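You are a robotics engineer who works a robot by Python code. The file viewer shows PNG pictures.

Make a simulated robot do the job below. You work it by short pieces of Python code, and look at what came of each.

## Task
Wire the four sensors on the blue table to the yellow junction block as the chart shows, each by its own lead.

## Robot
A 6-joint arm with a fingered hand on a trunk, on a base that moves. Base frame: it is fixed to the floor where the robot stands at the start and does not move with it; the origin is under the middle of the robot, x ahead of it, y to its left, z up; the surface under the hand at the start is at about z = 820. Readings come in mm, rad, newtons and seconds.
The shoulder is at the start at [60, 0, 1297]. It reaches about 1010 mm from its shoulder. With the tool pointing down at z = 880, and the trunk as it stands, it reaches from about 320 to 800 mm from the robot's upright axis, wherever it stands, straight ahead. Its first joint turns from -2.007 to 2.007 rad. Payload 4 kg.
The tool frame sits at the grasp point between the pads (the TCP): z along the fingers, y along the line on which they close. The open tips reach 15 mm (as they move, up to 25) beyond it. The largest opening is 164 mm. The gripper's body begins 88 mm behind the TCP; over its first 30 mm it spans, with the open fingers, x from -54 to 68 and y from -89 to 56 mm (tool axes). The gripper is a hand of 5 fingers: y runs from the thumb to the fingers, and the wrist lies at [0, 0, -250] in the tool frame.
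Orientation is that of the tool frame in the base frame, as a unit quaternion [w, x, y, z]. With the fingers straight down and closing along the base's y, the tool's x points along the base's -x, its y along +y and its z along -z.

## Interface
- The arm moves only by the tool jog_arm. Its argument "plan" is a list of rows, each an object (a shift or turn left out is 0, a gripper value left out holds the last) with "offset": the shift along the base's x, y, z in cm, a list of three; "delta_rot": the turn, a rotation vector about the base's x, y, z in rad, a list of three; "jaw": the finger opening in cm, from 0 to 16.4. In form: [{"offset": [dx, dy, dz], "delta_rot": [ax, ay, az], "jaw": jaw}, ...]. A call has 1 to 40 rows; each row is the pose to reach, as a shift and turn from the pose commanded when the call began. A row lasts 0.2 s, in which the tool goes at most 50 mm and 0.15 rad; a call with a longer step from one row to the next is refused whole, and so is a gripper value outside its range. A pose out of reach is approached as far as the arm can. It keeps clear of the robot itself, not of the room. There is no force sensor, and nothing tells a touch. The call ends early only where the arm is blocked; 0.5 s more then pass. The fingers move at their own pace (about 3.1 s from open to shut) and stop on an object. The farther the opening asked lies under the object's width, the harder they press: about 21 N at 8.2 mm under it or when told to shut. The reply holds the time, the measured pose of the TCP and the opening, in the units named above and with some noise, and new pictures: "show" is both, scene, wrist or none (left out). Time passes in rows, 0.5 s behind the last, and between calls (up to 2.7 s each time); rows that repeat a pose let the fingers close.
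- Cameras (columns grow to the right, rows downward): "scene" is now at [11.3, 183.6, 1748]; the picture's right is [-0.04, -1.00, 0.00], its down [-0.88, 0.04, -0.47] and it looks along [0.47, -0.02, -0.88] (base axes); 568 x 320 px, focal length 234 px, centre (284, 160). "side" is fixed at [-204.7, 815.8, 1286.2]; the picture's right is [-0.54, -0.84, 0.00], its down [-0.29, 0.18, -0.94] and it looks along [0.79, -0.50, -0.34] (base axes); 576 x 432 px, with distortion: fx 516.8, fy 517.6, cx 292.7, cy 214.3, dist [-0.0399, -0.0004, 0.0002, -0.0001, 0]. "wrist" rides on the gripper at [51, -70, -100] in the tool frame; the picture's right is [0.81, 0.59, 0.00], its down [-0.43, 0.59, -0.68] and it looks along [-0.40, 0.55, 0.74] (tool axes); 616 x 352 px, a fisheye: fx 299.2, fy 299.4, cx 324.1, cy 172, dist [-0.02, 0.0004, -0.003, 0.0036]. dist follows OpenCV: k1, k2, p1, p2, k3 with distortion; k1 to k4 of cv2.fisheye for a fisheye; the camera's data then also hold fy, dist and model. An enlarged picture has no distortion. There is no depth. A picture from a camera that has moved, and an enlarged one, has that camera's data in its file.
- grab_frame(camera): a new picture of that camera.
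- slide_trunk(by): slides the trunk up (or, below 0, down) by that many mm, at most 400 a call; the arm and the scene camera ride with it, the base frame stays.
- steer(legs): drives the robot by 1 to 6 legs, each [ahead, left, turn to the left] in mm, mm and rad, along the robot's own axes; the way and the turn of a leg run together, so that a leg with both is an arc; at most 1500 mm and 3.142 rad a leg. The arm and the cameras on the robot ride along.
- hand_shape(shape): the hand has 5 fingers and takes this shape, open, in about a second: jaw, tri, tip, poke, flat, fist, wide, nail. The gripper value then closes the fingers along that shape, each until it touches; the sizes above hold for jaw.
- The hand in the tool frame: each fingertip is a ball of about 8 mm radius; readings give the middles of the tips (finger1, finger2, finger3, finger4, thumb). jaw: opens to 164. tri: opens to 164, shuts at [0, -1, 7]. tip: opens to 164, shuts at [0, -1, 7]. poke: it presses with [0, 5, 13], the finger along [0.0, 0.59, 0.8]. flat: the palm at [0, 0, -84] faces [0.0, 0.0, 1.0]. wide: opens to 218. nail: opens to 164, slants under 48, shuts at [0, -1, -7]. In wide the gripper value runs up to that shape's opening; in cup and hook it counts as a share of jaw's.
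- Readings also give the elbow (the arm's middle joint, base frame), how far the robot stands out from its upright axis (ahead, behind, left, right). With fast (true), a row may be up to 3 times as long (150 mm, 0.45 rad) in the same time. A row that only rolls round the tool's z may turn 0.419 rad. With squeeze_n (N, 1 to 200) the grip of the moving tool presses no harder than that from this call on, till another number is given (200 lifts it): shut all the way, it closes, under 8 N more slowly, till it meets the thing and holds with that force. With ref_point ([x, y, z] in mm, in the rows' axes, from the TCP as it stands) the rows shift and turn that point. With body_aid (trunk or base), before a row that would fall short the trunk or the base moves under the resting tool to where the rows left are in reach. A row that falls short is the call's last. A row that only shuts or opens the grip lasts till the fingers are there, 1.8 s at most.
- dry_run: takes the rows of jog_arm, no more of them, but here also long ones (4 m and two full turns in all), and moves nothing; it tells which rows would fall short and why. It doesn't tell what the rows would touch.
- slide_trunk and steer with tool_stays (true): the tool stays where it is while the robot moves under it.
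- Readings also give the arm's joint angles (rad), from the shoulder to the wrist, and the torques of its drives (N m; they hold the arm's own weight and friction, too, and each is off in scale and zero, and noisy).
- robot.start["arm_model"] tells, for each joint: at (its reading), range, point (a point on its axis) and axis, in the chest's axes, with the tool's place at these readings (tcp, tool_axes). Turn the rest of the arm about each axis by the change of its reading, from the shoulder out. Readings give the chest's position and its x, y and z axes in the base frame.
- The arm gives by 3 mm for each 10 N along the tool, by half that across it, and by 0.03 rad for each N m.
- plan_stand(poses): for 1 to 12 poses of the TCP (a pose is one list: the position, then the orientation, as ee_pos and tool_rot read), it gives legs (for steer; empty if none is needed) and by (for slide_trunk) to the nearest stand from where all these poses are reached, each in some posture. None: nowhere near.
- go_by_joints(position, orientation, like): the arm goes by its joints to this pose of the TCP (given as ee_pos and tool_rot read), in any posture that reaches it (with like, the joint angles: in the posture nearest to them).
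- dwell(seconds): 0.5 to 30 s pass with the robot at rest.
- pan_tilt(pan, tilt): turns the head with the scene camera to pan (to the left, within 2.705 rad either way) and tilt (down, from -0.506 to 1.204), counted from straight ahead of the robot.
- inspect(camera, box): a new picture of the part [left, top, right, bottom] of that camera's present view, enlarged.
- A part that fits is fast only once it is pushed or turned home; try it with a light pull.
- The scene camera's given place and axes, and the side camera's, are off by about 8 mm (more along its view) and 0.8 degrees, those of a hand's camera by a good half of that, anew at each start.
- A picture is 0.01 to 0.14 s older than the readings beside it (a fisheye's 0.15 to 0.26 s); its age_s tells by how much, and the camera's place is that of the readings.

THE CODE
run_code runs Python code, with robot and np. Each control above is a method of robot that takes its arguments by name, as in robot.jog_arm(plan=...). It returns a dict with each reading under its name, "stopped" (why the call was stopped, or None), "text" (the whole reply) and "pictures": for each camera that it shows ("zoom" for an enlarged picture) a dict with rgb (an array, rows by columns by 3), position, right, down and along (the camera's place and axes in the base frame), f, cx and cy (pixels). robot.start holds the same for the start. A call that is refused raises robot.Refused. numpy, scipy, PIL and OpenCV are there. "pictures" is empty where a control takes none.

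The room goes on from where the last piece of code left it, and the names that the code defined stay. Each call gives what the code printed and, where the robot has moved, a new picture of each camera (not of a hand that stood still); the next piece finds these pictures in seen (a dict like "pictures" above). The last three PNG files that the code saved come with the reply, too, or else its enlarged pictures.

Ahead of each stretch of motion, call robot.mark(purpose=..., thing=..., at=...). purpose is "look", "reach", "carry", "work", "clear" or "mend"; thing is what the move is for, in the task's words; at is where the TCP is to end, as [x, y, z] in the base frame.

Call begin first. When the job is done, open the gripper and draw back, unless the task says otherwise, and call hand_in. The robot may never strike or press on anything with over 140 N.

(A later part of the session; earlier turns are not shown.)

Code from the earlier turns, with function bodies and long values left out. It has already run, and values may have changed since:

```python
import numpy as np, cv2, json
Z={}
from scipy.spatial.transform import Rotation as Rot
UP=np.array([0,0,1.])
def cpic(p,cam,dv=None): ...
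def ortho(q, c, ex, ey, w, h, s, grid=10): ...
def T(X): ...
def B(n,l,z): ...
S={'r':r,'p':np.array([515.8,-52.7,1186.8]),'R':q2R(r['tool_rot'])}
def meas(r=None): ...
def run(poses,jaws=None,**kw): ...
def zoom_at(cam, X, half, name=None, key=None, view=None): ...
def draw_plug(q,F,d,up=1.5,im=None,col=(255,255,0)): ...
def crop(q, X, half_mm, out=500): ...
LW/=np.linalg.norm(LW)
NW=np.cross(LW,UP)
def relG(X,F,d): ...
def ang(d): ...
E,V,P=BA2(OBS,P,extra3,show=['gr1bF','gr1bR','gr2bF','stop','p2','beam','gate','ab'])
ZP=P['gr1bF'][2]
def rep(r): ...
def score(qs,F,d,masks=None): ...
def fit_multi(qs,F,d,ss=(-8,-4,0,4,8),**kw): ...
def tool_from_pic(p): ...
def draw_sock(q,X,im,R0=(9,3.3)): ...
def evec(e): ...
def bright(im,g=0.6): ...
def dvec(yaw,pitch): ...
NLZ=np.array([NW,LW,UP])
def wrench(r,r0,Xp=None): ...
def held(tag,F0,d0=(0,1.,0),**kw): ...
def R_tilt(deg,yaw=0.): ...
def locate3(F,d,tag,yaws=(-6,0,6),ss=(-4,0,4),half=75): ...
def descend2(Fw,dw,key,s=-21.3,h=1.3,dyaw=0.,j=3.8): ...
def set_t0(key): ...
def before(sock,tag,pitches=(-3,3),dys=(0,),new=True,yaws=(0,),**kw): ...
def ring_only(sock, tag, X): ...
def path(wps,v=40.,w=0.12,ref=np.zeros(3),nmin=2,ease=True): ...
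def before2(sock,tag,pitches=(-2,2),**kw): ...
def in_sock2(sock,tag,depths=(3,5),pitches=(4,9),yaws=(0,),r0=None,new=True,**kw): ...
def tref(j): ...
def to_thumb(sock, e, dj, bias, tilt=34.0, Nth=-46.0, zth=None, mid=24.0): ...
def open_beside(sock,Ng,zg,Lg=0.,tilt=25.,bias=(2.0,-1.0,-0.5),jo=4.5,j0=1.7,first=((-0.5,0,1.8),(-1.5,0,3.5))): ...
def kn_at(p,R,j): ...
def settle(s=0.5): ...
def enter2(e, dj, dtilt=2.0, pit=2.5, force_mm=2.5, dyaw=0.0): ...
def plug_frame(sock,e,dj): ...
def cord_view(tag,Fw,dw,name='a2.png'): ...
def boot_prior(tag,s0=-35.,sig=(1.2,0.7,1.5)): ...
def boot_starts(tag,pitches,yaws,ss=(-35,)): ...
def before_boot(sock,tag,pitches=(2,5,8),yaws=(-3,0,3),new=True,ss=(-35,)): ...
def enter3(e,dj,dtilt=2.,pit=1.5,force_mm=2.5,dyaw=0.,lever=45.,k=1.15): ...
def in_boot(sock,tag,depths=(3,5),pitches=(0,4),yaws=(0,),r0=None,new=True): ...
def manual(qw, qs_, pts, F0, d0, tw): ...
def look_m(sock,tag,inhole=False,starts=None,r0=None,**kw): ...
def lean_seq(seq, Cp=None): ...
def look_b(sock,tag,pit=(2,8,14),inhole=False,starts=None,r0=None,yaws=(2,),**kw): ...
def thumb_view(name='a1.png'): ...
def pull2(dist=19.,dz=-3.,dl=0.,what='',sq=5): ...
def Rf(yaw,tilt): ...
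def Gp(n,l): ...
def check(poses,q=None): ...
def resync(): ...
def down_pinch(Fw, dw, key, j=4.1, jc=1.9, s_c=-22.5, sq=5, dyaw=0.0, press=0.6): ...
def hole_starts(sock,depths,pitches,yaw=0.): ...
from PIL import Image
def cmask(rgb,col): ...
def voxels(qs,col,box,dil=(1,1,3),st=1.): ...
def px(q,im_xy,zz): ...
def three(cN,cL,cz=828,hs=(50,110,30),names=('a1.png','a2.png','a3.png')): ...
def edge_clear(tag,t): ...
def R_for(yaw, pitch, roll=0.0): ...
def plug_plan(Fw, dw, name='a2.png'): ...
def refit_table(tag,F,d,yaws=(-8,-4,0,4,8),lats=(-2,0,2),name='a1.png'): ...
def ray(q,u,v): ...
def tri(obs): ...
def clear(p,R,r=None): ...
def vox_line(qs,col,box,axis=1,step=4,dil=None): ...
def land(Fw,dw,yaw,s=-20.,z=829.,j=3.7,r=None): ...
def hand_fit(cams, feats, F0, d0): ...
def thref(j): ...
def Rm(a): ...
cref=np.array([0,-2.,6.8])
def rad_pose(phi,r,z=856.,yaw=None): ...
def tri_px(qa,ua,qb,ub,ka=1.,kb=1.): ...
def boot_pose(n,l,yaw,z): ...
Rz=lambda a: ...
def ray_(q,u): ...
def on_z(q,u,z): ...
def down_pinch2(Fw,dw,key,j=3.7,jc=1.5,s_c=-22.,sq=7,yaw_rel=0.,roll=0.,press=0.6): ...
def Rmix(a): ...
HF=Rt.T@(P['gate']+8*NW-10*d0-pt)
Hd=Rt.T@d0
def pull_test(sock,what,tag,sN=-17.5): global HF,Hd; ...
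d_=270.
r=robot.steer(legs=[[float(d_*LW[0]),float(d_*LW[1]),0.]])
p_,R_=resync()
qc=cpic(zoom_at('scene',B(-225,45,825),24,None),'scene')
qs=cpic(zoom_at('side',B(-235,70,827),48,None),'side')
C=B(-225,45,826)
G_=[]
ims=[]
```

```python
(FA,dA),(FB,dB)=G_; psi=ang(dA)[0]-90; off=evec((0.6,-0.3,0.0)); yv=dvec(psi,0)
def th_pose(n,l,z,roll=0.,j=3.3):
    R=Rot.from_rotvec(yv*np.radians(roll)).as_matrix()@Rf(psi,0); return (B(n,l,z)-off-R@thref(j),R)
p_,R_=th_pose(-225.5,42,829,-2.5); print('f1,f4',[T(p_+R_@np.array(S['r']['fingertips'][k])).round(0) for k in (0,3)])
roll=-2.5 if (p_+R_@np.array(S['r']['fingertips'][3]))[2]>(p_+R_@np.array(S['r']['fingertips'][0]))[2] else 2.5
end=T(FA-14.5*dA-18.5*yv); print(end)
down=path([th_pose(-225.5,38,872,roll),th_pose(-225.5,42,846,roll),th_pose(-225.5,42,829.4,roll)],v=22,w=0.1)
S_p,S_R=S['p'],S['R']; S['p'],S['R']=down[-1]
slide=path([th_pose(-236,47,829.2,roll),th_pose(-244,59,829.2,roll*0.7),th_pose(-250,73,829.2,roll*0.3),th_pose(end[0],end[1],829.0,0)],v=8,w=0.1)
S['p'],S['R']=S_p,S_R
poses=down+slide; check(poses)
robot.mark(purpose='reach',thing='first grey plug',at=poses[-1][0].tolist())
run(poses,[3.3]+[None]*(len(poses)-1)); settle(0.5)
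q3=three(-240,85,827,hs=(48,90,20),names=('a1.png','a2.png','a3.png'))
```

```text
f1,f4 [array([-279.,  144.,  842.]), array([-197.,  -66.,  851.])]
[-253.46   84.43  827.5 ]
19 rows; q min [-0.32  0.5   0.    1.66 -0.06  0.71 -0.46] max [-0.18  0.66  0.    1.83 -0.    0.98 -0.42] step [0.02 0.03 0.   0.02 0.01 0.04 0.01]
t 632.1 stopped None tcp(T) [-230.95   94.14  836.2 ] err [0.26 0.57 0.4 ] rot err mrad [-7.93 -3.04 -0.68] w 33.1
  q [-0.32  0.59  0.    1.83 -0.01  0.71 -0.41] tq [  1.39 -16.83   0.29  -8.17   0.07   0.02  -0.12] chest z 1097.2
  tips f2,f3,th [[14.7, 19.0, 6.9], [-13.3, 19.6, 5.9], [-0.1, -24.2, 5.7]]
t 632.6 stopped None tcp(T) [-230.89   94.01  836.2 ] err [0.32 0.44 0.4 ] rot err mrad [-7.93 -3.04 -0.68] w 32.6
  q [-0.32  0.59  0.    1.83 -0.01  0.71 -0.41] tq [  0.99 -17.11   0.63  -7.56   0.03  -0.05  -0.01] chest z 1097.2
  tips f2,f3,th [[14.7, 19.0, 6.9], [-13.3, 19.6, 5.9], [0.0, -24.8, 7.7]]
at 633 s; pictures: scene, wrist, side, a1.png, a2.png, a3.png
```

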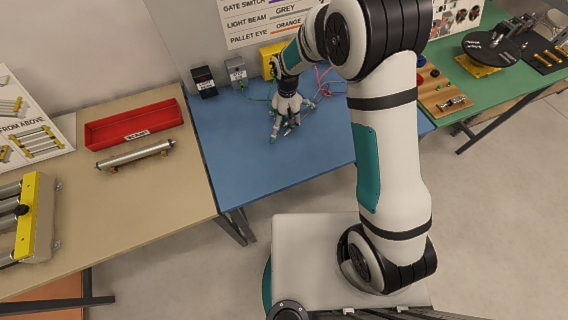

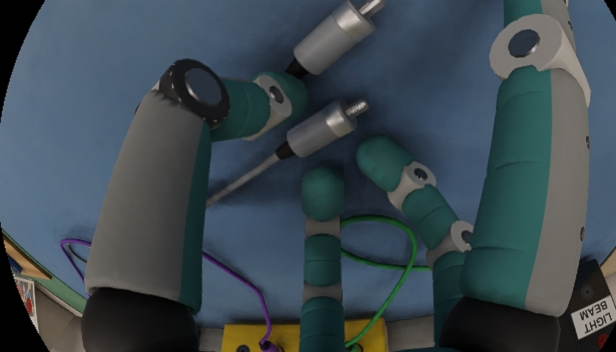

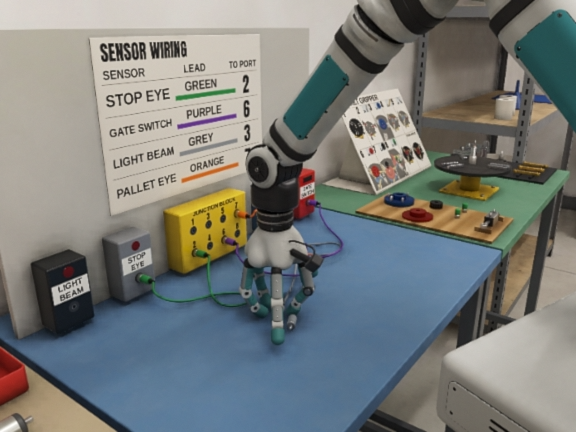

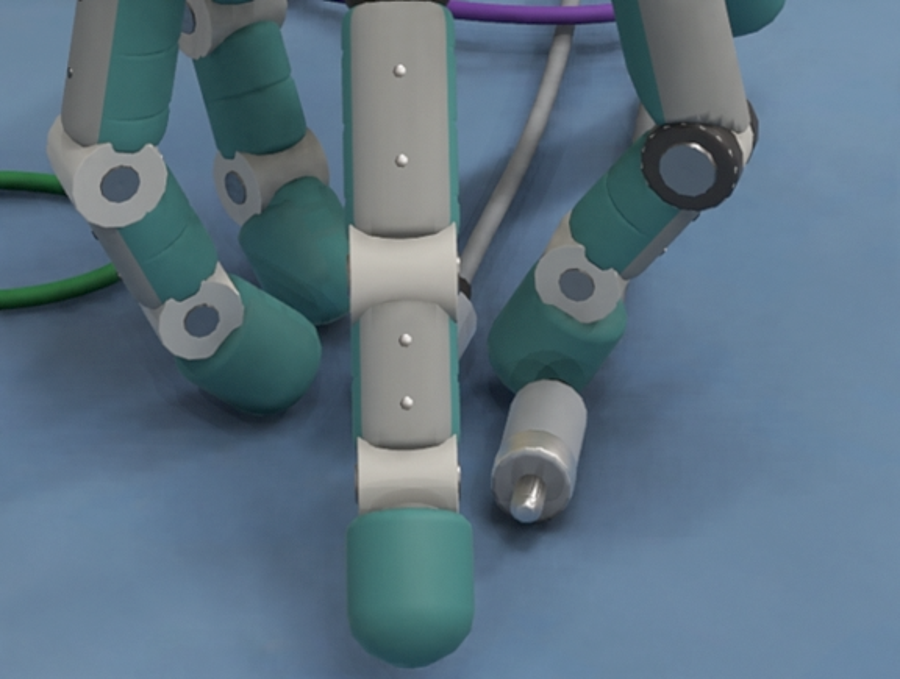

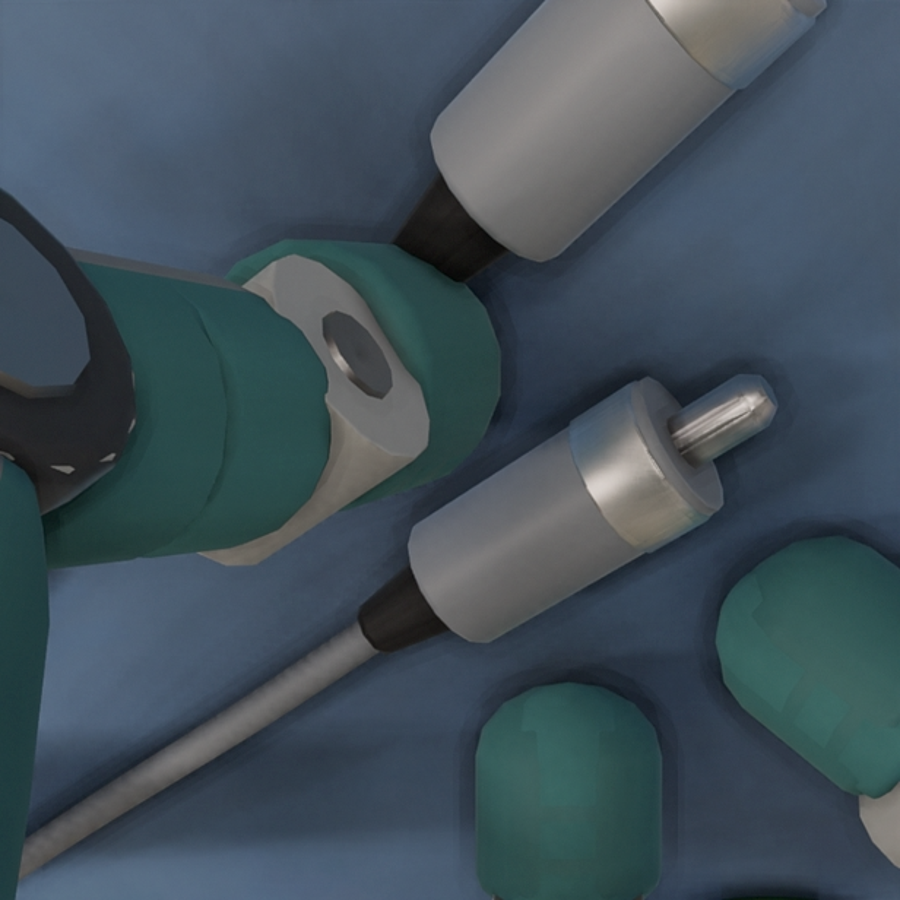

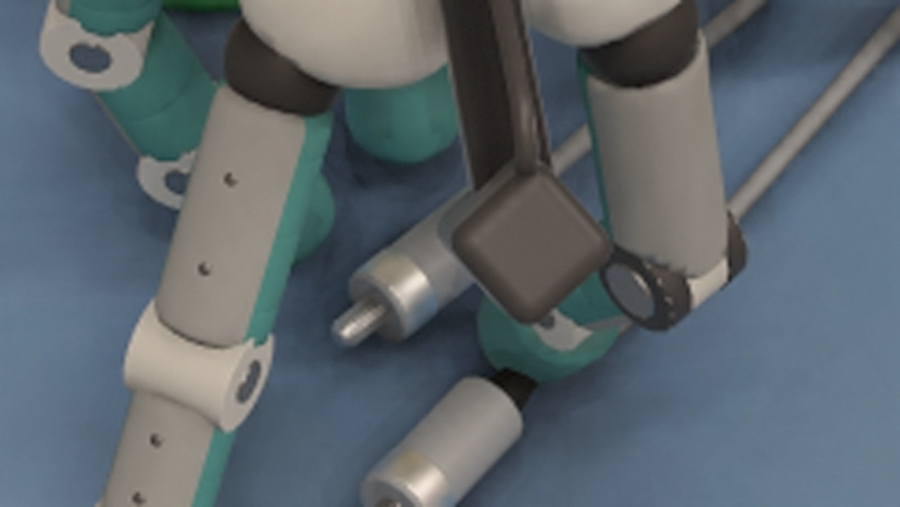

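```python
Fw,dw=locate3(FA,dA,'223',yaws=(-3,3),ss=(-2,2))
pt,Rt=tool_from_pic(Z['w223']); rel=relG(pt+Rt@cref,Fw,dw); rt=np.cross(dw,UP); print(rel)
assert abs(rel[0]+14.5)<5 and abs(rel[1])<7
mv=(-14.5-rel[0])*dw-0.5*rel[1]*rt-0.6*UP; p0=S['p'].copy(); R0=S['R'].copy()
run([(p0+0.7*mv,R0),(p0+mv,R0),(p0+mv,R0),(p0+mv,R0)],[None,None,0.6,None],squeeze_n=10)
p0=S['p'].copy(); robot.mark(purpose='carry',thing='first grey plug toward the light beam',at=(p0+25*UP).tolist())
run([(p0+z_*UP,R0) for z_ in (5,13,21,25)]); settle(0.5); S['free']=S['r']
print(S['r']['fingertips'])
held('224',np.array([14.5,-1.5,9.]),d0=(1.,0,0),pitches=(0,))
```

```text
score 59 free dz 1.5
wrist [-240.31  105.51  827.47] [111.33   0.  ] rel guess [ 0.41  1.37 -0.03] picture-command [0.69 0.21 1.9 ] picture-reading [ 0.38 -0.23  1.5 ]
[-14.52   2.84   3.44]
t 634.1 stopped None tcp(T) [-232.89   91.56  837.1 ] err [-0.35 -1.52  1.9 ] rot err mrad [-6.29  0.61 -2.5 ] w 10.4
  q [-0.31  0.59  0.    1.84 -0.01  0.71 -0.41] tq [  1.73 -16.74  -0.1   -8.13  -0.17  -0.19   0.02] chest z 1097.2
  tips f2,f3,th [[7.6, 12.7, 6.5], [-7.3, 11.2, 7.5], [0.1, -14.7, 7.0]]
t 635.4 stopped None tcp(T) [-231.62   90.97  861.7 ] err [ 0.92 -2.11  1.5 ] rot err mrad [-6.1  -3.86 -0.68] w 13.0
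  q [-0.31  0.55  0.    1.84 -0.01  0.76 -0.41] tq [  2.05 -17.99   0.42  -7.93   0.04   0.04  -0.08] chest z 1097.2
  tips f2,f3,th [[7.0, 11.0, 6.3], [-7.4, 11.0, 6.3], [-0.5, -13.7, 6.0]]
t 635.9 stopped None tcp(T) [-231.88   90.85  861.6 ] err [ 0.66 -2.23  1.4 ] rot err mrad [-5.28 -2.03 -0.68] w 13.4
  q [-0.31  0.55  0.    1.84 -0.01  0.76 -0.41] tq [  1.37 -17.     0.11  -8.38  -0.03   0.07  -0.05] chest z 1097.2
  tips f2,f3,th [[7.5, 10.8, 6.3], [-7.4, 11.0, 6.3], [0.1, -13.3, 6.3]]
[[94.5, -31.3, 3.5], [7.5, 10.8, 6.3], [-7.4, 11.0, 6.3], [-89.2, -29.3, 5.5], [0.1, -13.3, 6.3]]
score 39.6 in hand [13.88 -1.38 10.51] [ 1.   -0.02  0.02] shift [ 0.    0.   -0.01]
score 25.3 in hand [12.8  -3.8   6.32] [ 0.97 -0.15 -0.2 ] shift [ 0. -0. -0.]
tips rel plug [[-6.7, 12.1, 4.0], [-21.6, 12.0, 3.7], [-13.7, -12.1, 3.9]] plug [-238.33  104.83  850.19] [112.02  -1.7 ]
at 636 s; pictures: scene, wrist, side, a1.png
```

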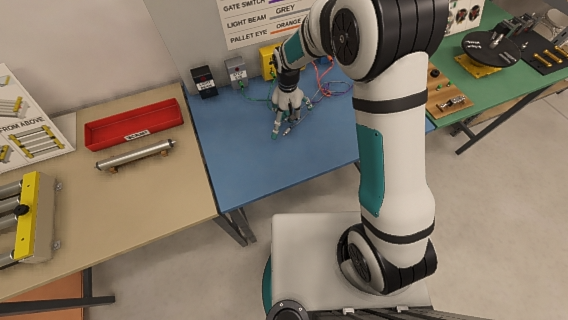

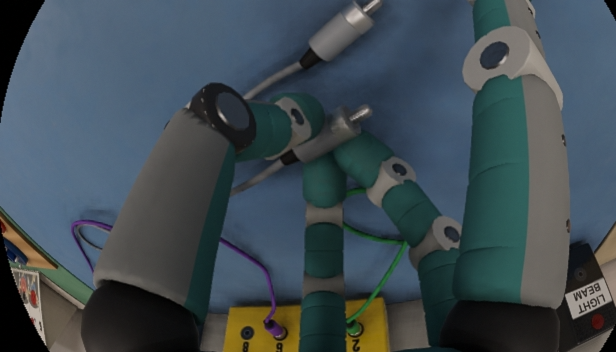

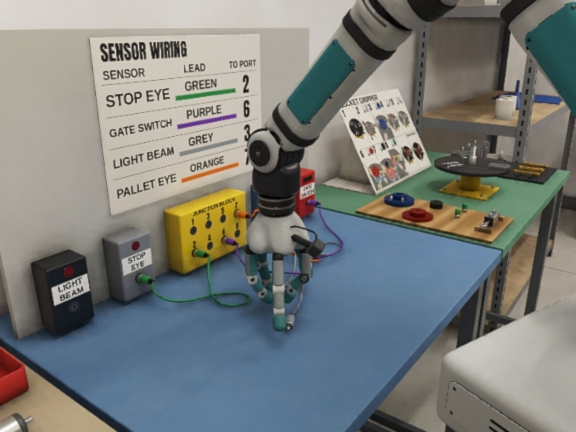

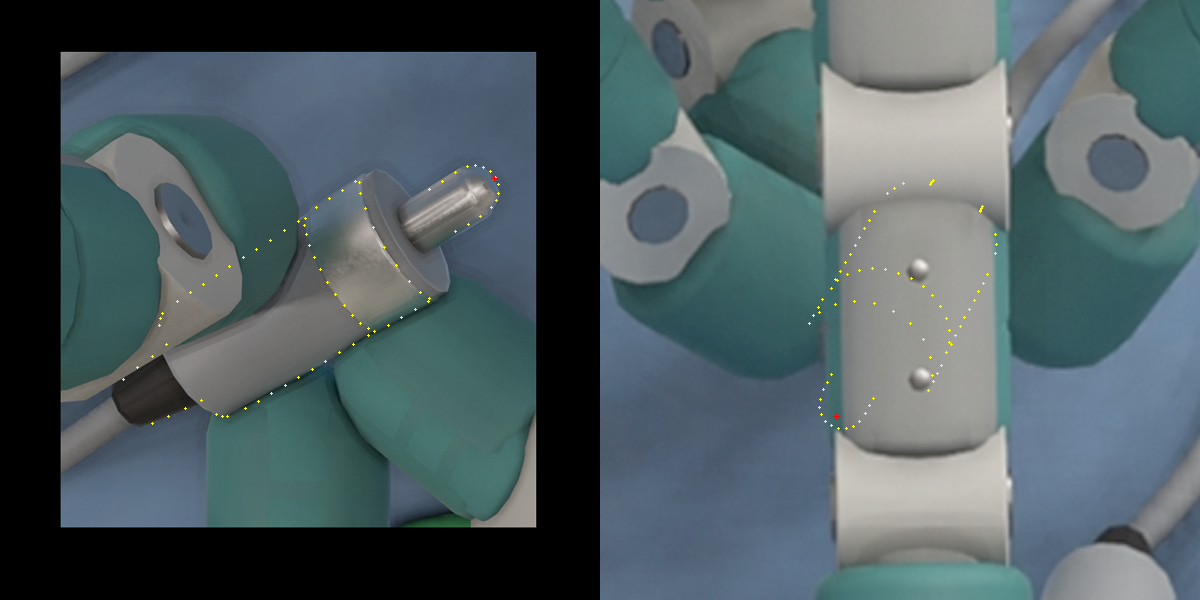

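```python
def boot_poseA(n,l,yaw,z):
    R=Rf(yaw-90,0); return (B(n,l,z)-(R@(HF-38*Hd))*np.array([1,1,0]),R)
poses=path([boot_poseA(-222,140,104,858),boot_poseA(-215,250,98,858)],v=18,w=0.1); check(poses)
robot.mark(purpose='carry',thing='first grey plug toward the light beam',at=poses[-1][0].tolist())
run(poses); settle(0.5); print(S['r']['fingertips'])
q3=three(-160,-60,840,hs=(90,70,40),names=('a1.png',None,'a2.png'))
```

```text
14 rows; q min [-0.64  0.55  0.    1.7  -0.    0.76 -0.39] max [-0.33  0.64  0.    1.83 -0.    0.81  0.14] step [0.03 0.01 0.   0.02 0.   0.01 0.06]
t 639.1 stopped None tcp(T) [-217.46  273.25  859.8 ] err [ 0.14 -0.73  1.8 ] rot err mrad [-6.89  4.07  4.18] w 13.0
  q [-0.64  0.63  0.    1.7  -0.    0.82  0.14] tq [  1.03 -18.95   0.31  -8.84  -0.09  -0.17  -0.02] chest z 1098.0
  tips f2,f3,th [[7.8, 10.2, 6.0], [-7.4, 11.0, 6.3], [0.1, -13.3, 6.3]]
t 639.7 stopped None tcp(T) [-217.37  273.22  859.8 ] err [ 0.23 -0.77  1.8 ] rot err mrad [-6.89  4.07  4.18] w 12.9
  q [-0.64  0.63  0.    1.7  -0.    0.82  0.14] tq [  1.23 -19.19   0.63  -8.73  -0.04  -0.01  -0.1 ] chest z 1098.0
  tips f2,f3,th [[7.8, 10.2, 6.0], [-7.4, 11.0, 6.3], [0.1, -13.3, 6.3]]
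[[94.5, -31.3, 3.5], [7.8, 10.2, 6.0], [-7.4, 11.0, 6.3], [-89.2, -29.3, 5.5], [0.1, -13.3, 6.3]]
at 640 s; pictures: scene, wrist, side, a1.png, a2.png
```

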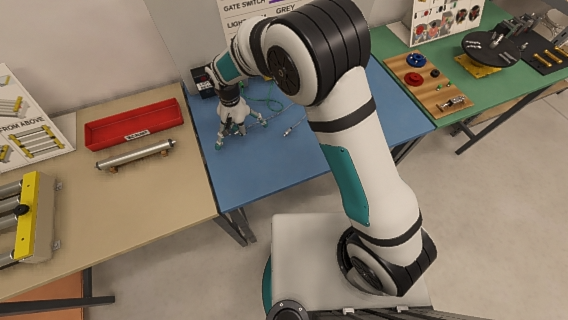

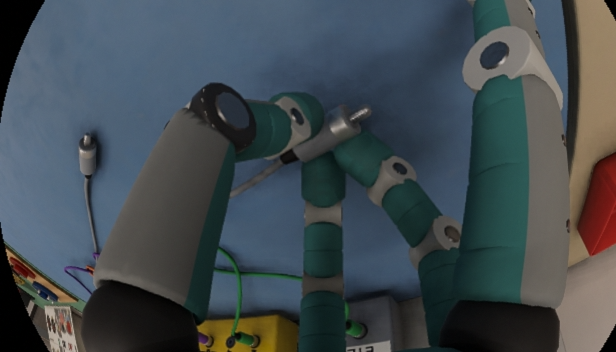

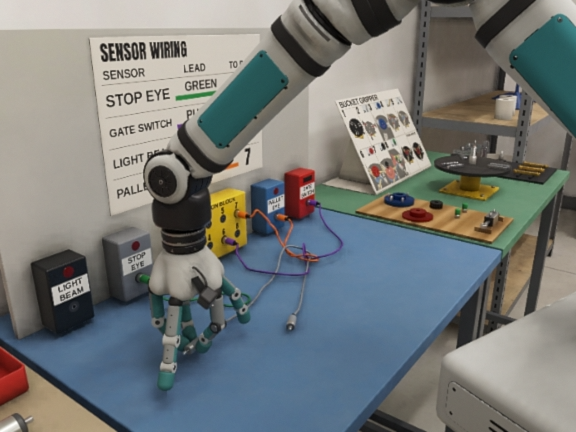

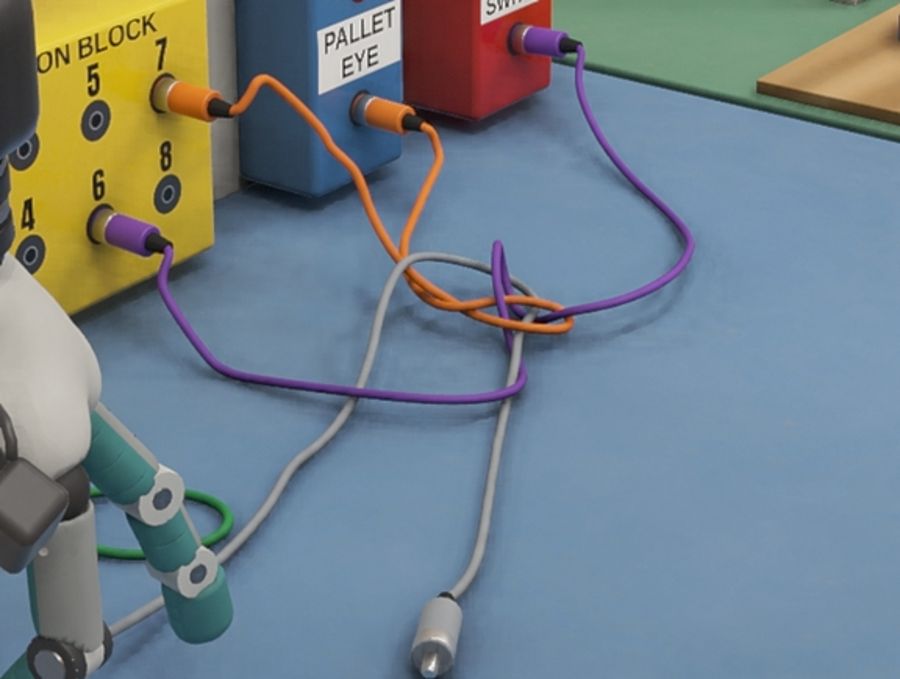

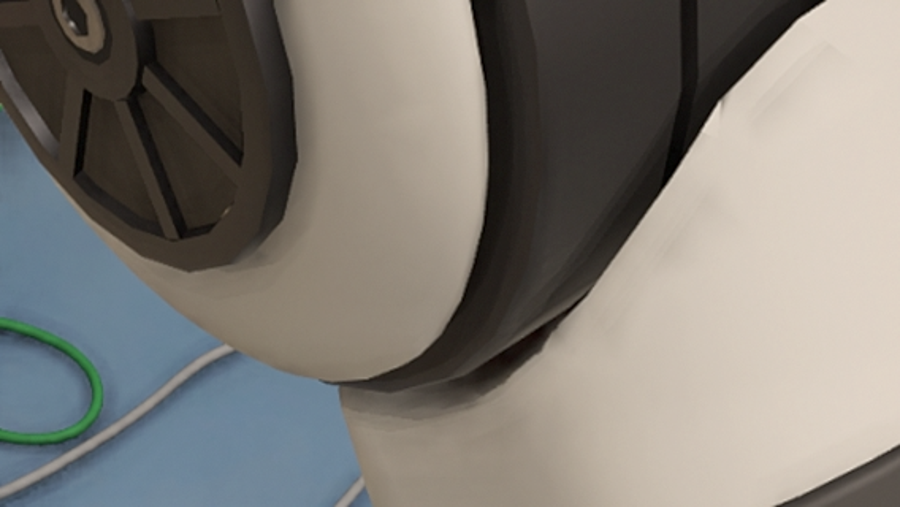

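```python
qc=cpic(zoom_at('scene',B(-170,480,830),52,None),'scene')
im=Image.fromarray(bright(qc['rgb'],0.85)); k=900/max(im.size); im.resize((900,int(im.size[1]*k)),Image.BICUBIC).save('a1.png')
Image.fromarray(bright(ortho(qc,B(-150,450,822),-LW,-NW,300,300,3,grid=20),0.85)).save('a2.png')
qs=cpic(zoom_at('side',B(-100,440,830),70,None),'side')
im=Image.fromarray(bright(qs['rgb'],0.85)); k=900/max(im.size); im.resize((900,int(im.size[1]*k)),Image.BICUBIC).save('a3.png')
```

```text
at 640 s; pictures: a1.png, a2.png, a3.png
```

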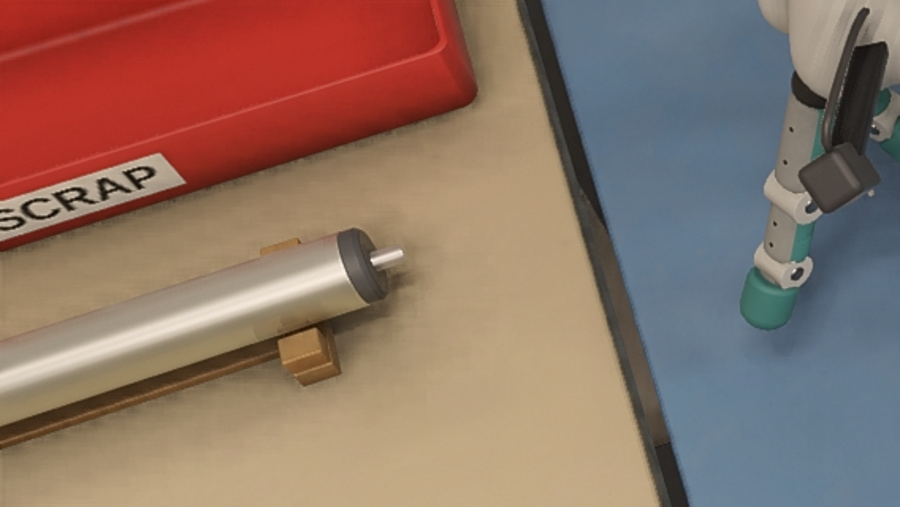

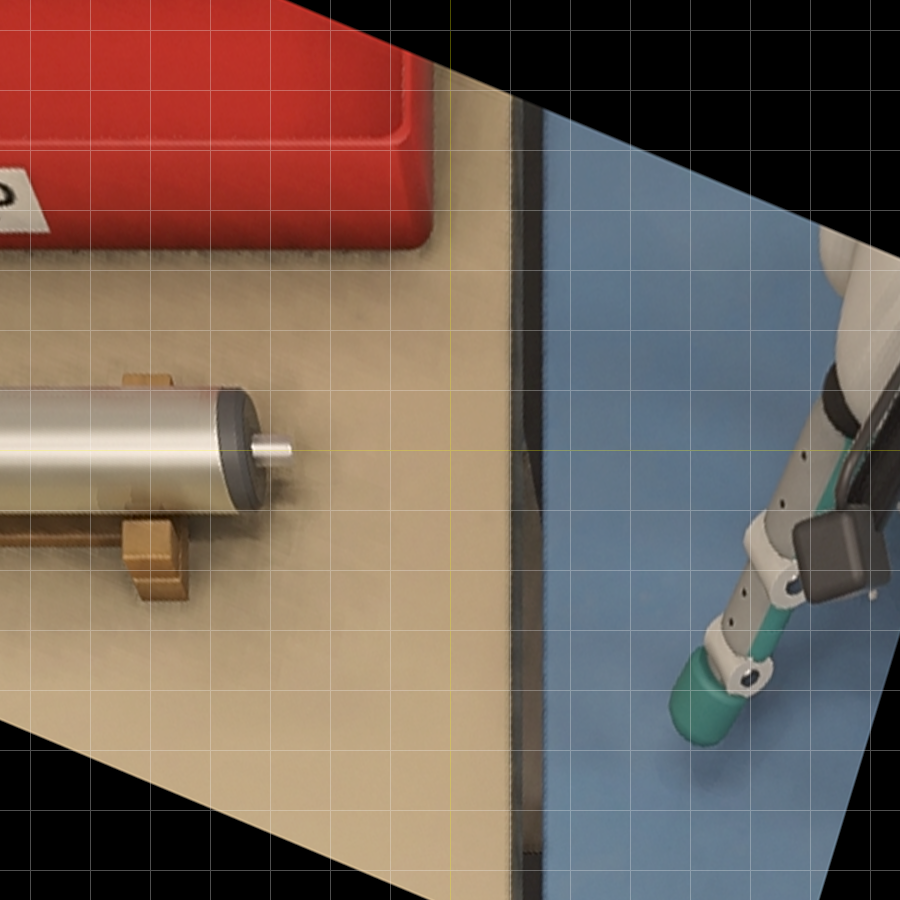

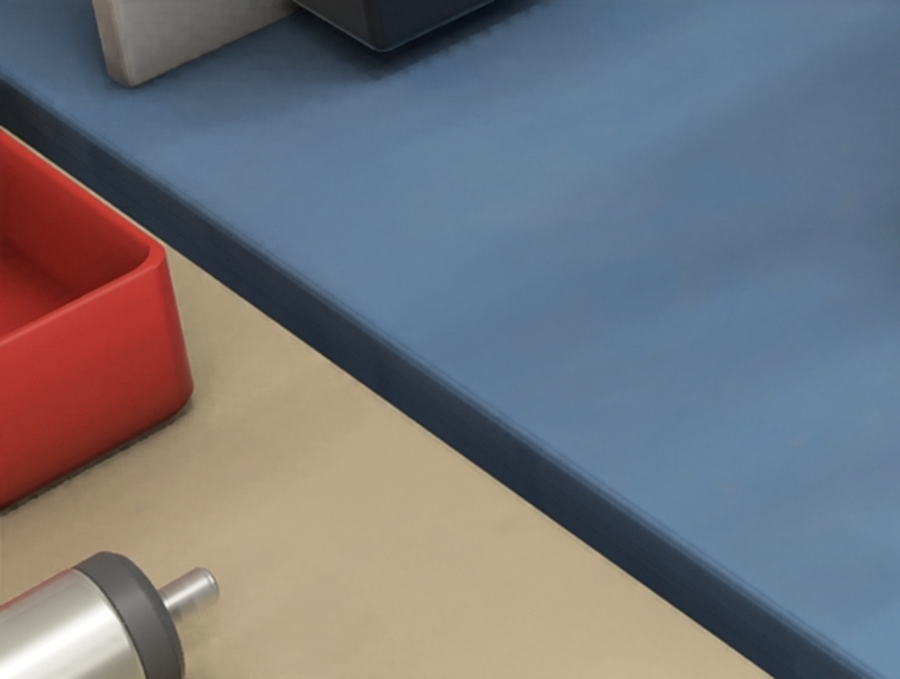

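```python
g=robot.grab_frame(camera='scene'); Image.fromarray(bright(g['pictures']['scene']['rgb'],0.8)).resize((1420,800),Image.BICUBIC).save('a1.png')
g=robot.grab_frame(camera='side'); Image.fromarray(bright(g['pictures']['side']['rgb'],0.8)).resize((1152,864),Image.BICUBIC).save('a2.png')
g=robot.grab_frame(camera='wrist'); Image.fromarray(bright(g['pictures']['wrist']['rgb'],0.8)).resize((1232,704),Image.BICUBIC).save('a3.png')
print(T(meas()[0]))
```

```text
[-217.37  273.22  859.8 ]
at 640 s; pictures: a1.png, a2.png, a3.png
```

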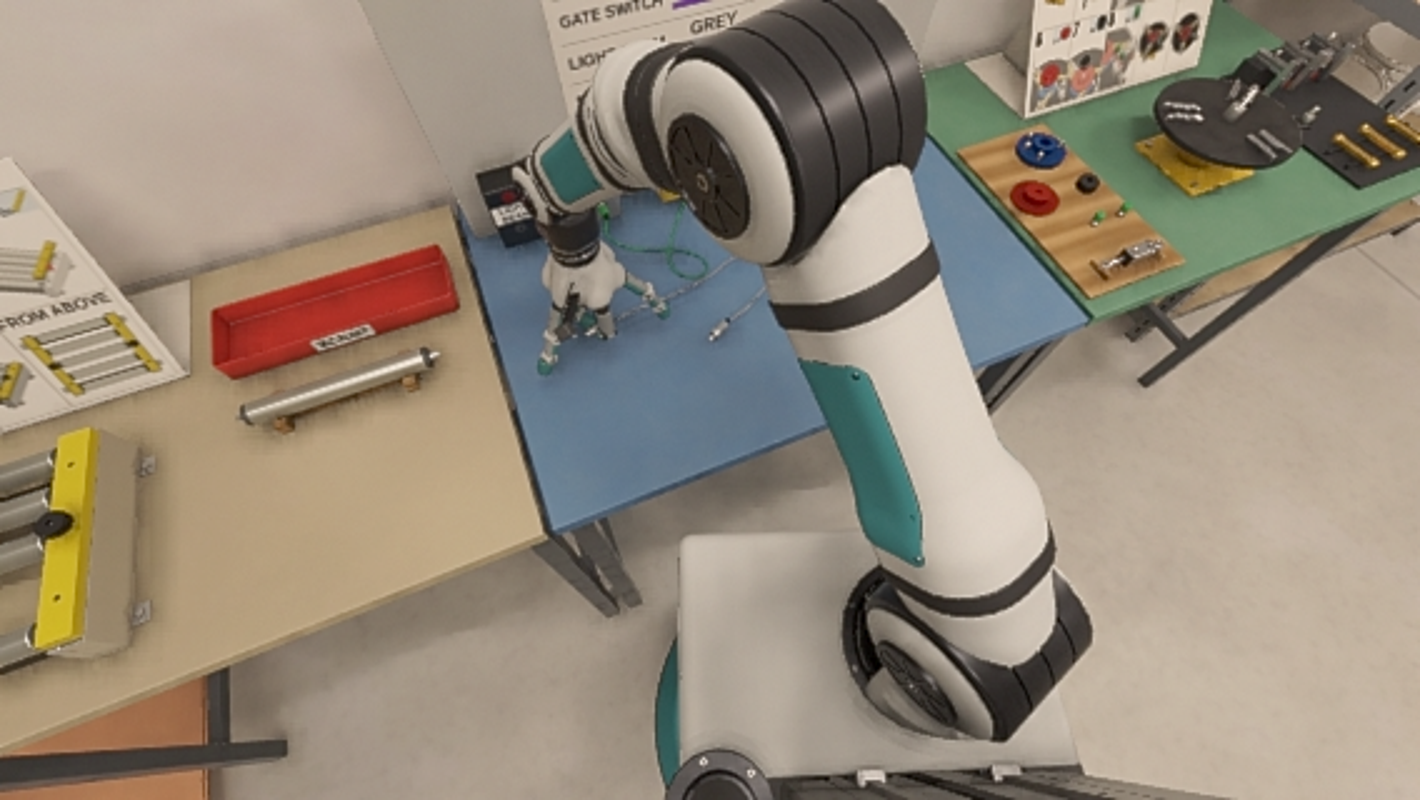

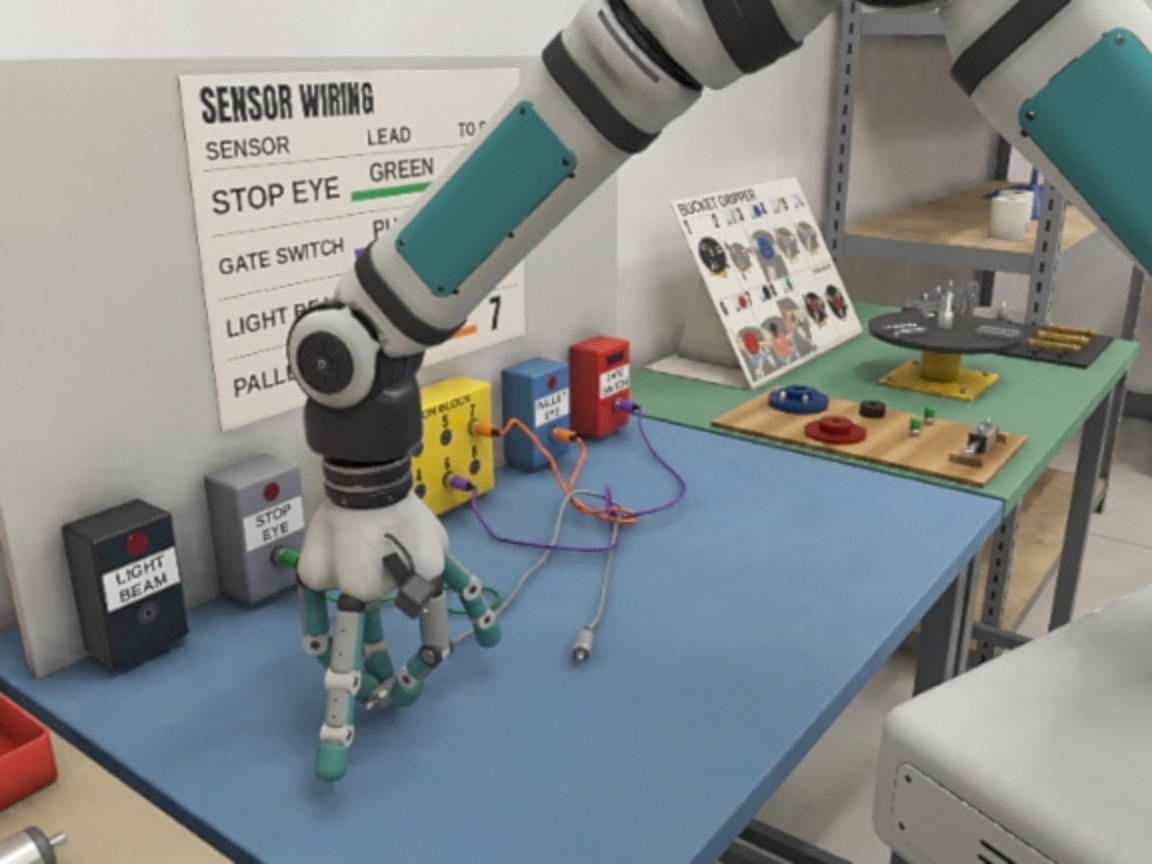

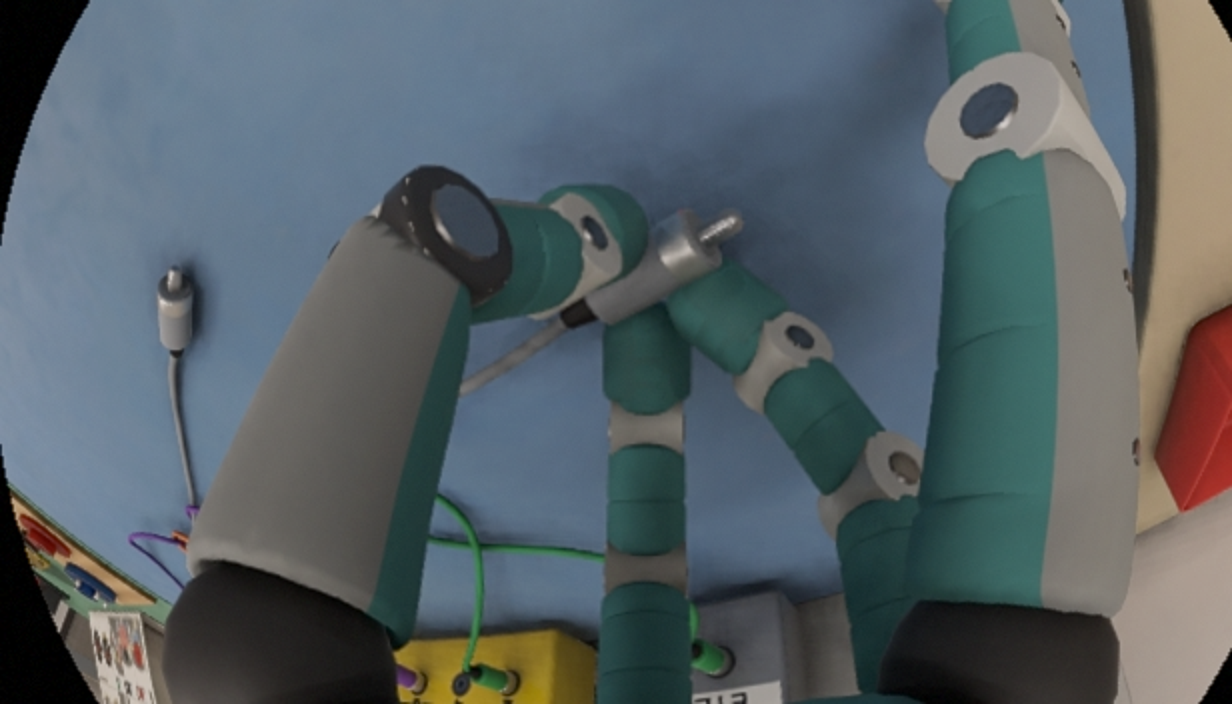

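```python
qs=cpic(zoom_at('side',B(-150,-90,830),60,None),'side')
Image.fromarray(bright(qs['rgb'],0.8)).resize((1280,960),Image.BICUBIC).save('a1.png'); print(qs['rgb'].shape)
qs2=cpic(zoom_at('side',B(-170,50,830),150,None),'side')
im=ortho(qs2,B(-170,50,823),-LW,-NW,700,400,2,grid=50); Image.fromarray(bright(im,0.8)).save('a2.png')
```

```text
(435, 576, 3)
at 640 s; pictures: a1.png, a2.png
```

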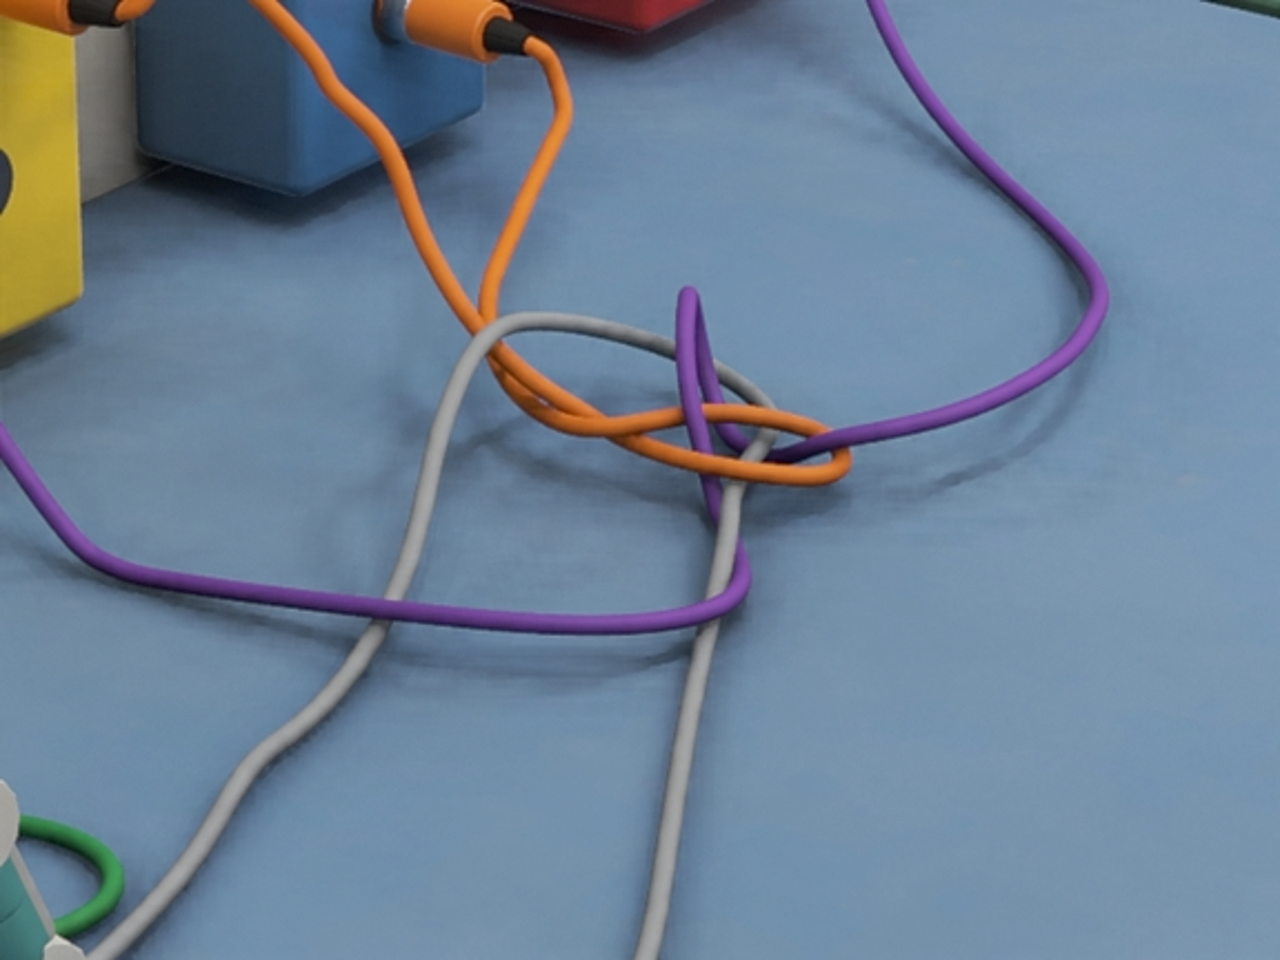

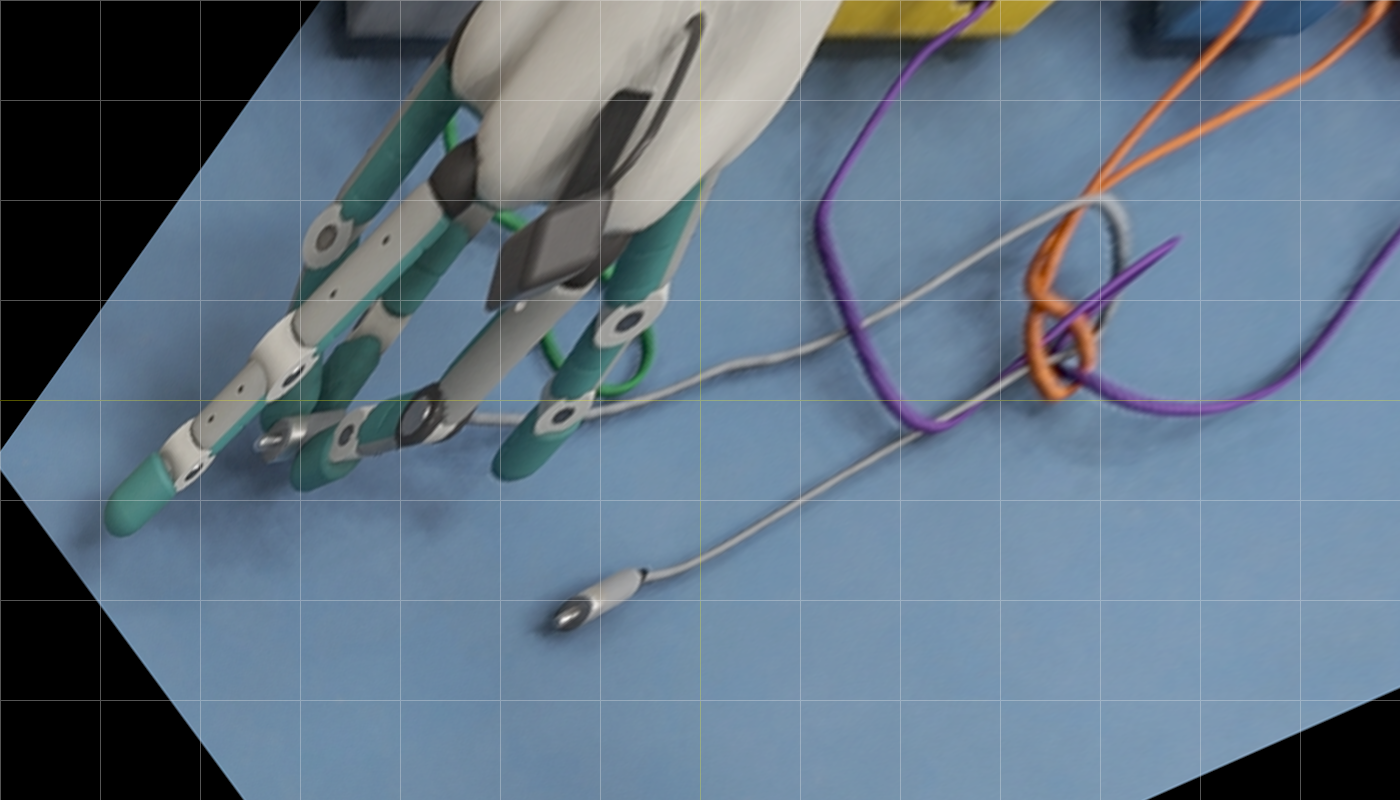

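```python
r0=S['r']
pA=boot_poseA(-228,308,98,858)
robot.mark(purpose='carry',thing='grey lead plug, drawn toward the light beam sensor',at=pA[0].round(0).tolist())
ps=path([pA],v=9); check(ps); r=run(ps); settle(0.5)
print(wrench(S['r'],r0))
qs=cpic(zoom_at('side',B(-150,-70,830),70,None),'side')
Image.fromarray(bright(qs['rgb'],0.8)).resize((1280,960),Image.BICUBIC).save('a1.png')
qs2=cpic(zoom_at('side',B(-170,50,830),170,None),'side')
im=ortho(qs2,B(-170,50,823),-LW,-NW,700,400,2,grid=50); Image.fromarray(bright(im,0.8)).save('a2.png')
```

```text
10 rows; q min [-0.75  0.64  0.    1.67 -0.    0.81  0.15] max [-0.65  0.65  0.    1.7  -0.    0.82  0.25] step [0.01 0.   0.   0.   0.   0.   0.01]
t 642.0 stopped None tcp(T) [-230.64  331.12  858.2 ] err [-0.04 -0.86  0.2 ] rot err mrad [-6.89  4.07  4.18] w 11.7
  q [-0.75  0.65  0.    1.67 -0.    0.83  0.24] tq [  1.23 -19.11  -0.03  -8.35   0.01  -0.17   0.04] chest z 1098.0
  tips f2,f3,th [[7.8, 10.2, 6.0], [-7.9, 10.2, 5.7], [0.1, -13.3, 6.3]]
t 642.5 stopped None tcp(T) [-230.64  331.12  858.3 ] err [-0.04 -0.86  0.3 ] rot err mrad [-6.89  4.07  4.18] w 11.7
  q [-0.75  0.65  0.    1.67  0.    0.83  0.24] tq [  1.26 -19.52   0.13  -8.77   0.05   0.    -0.05] chest z 1098.0
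  tips f2,f3,th [[7.8, 10.2, 6.0], [-7.9, 10.2, 5.7], [0.1, -13.3, 6.3]]
(array([-0.16,  0.17,  0.42]), array([ 0.16, -0.11,  0.05,  0.05, -0.01,  0.05]))
at 643 s; pictures: scene, wrist, side, a1.png, a2.png
```

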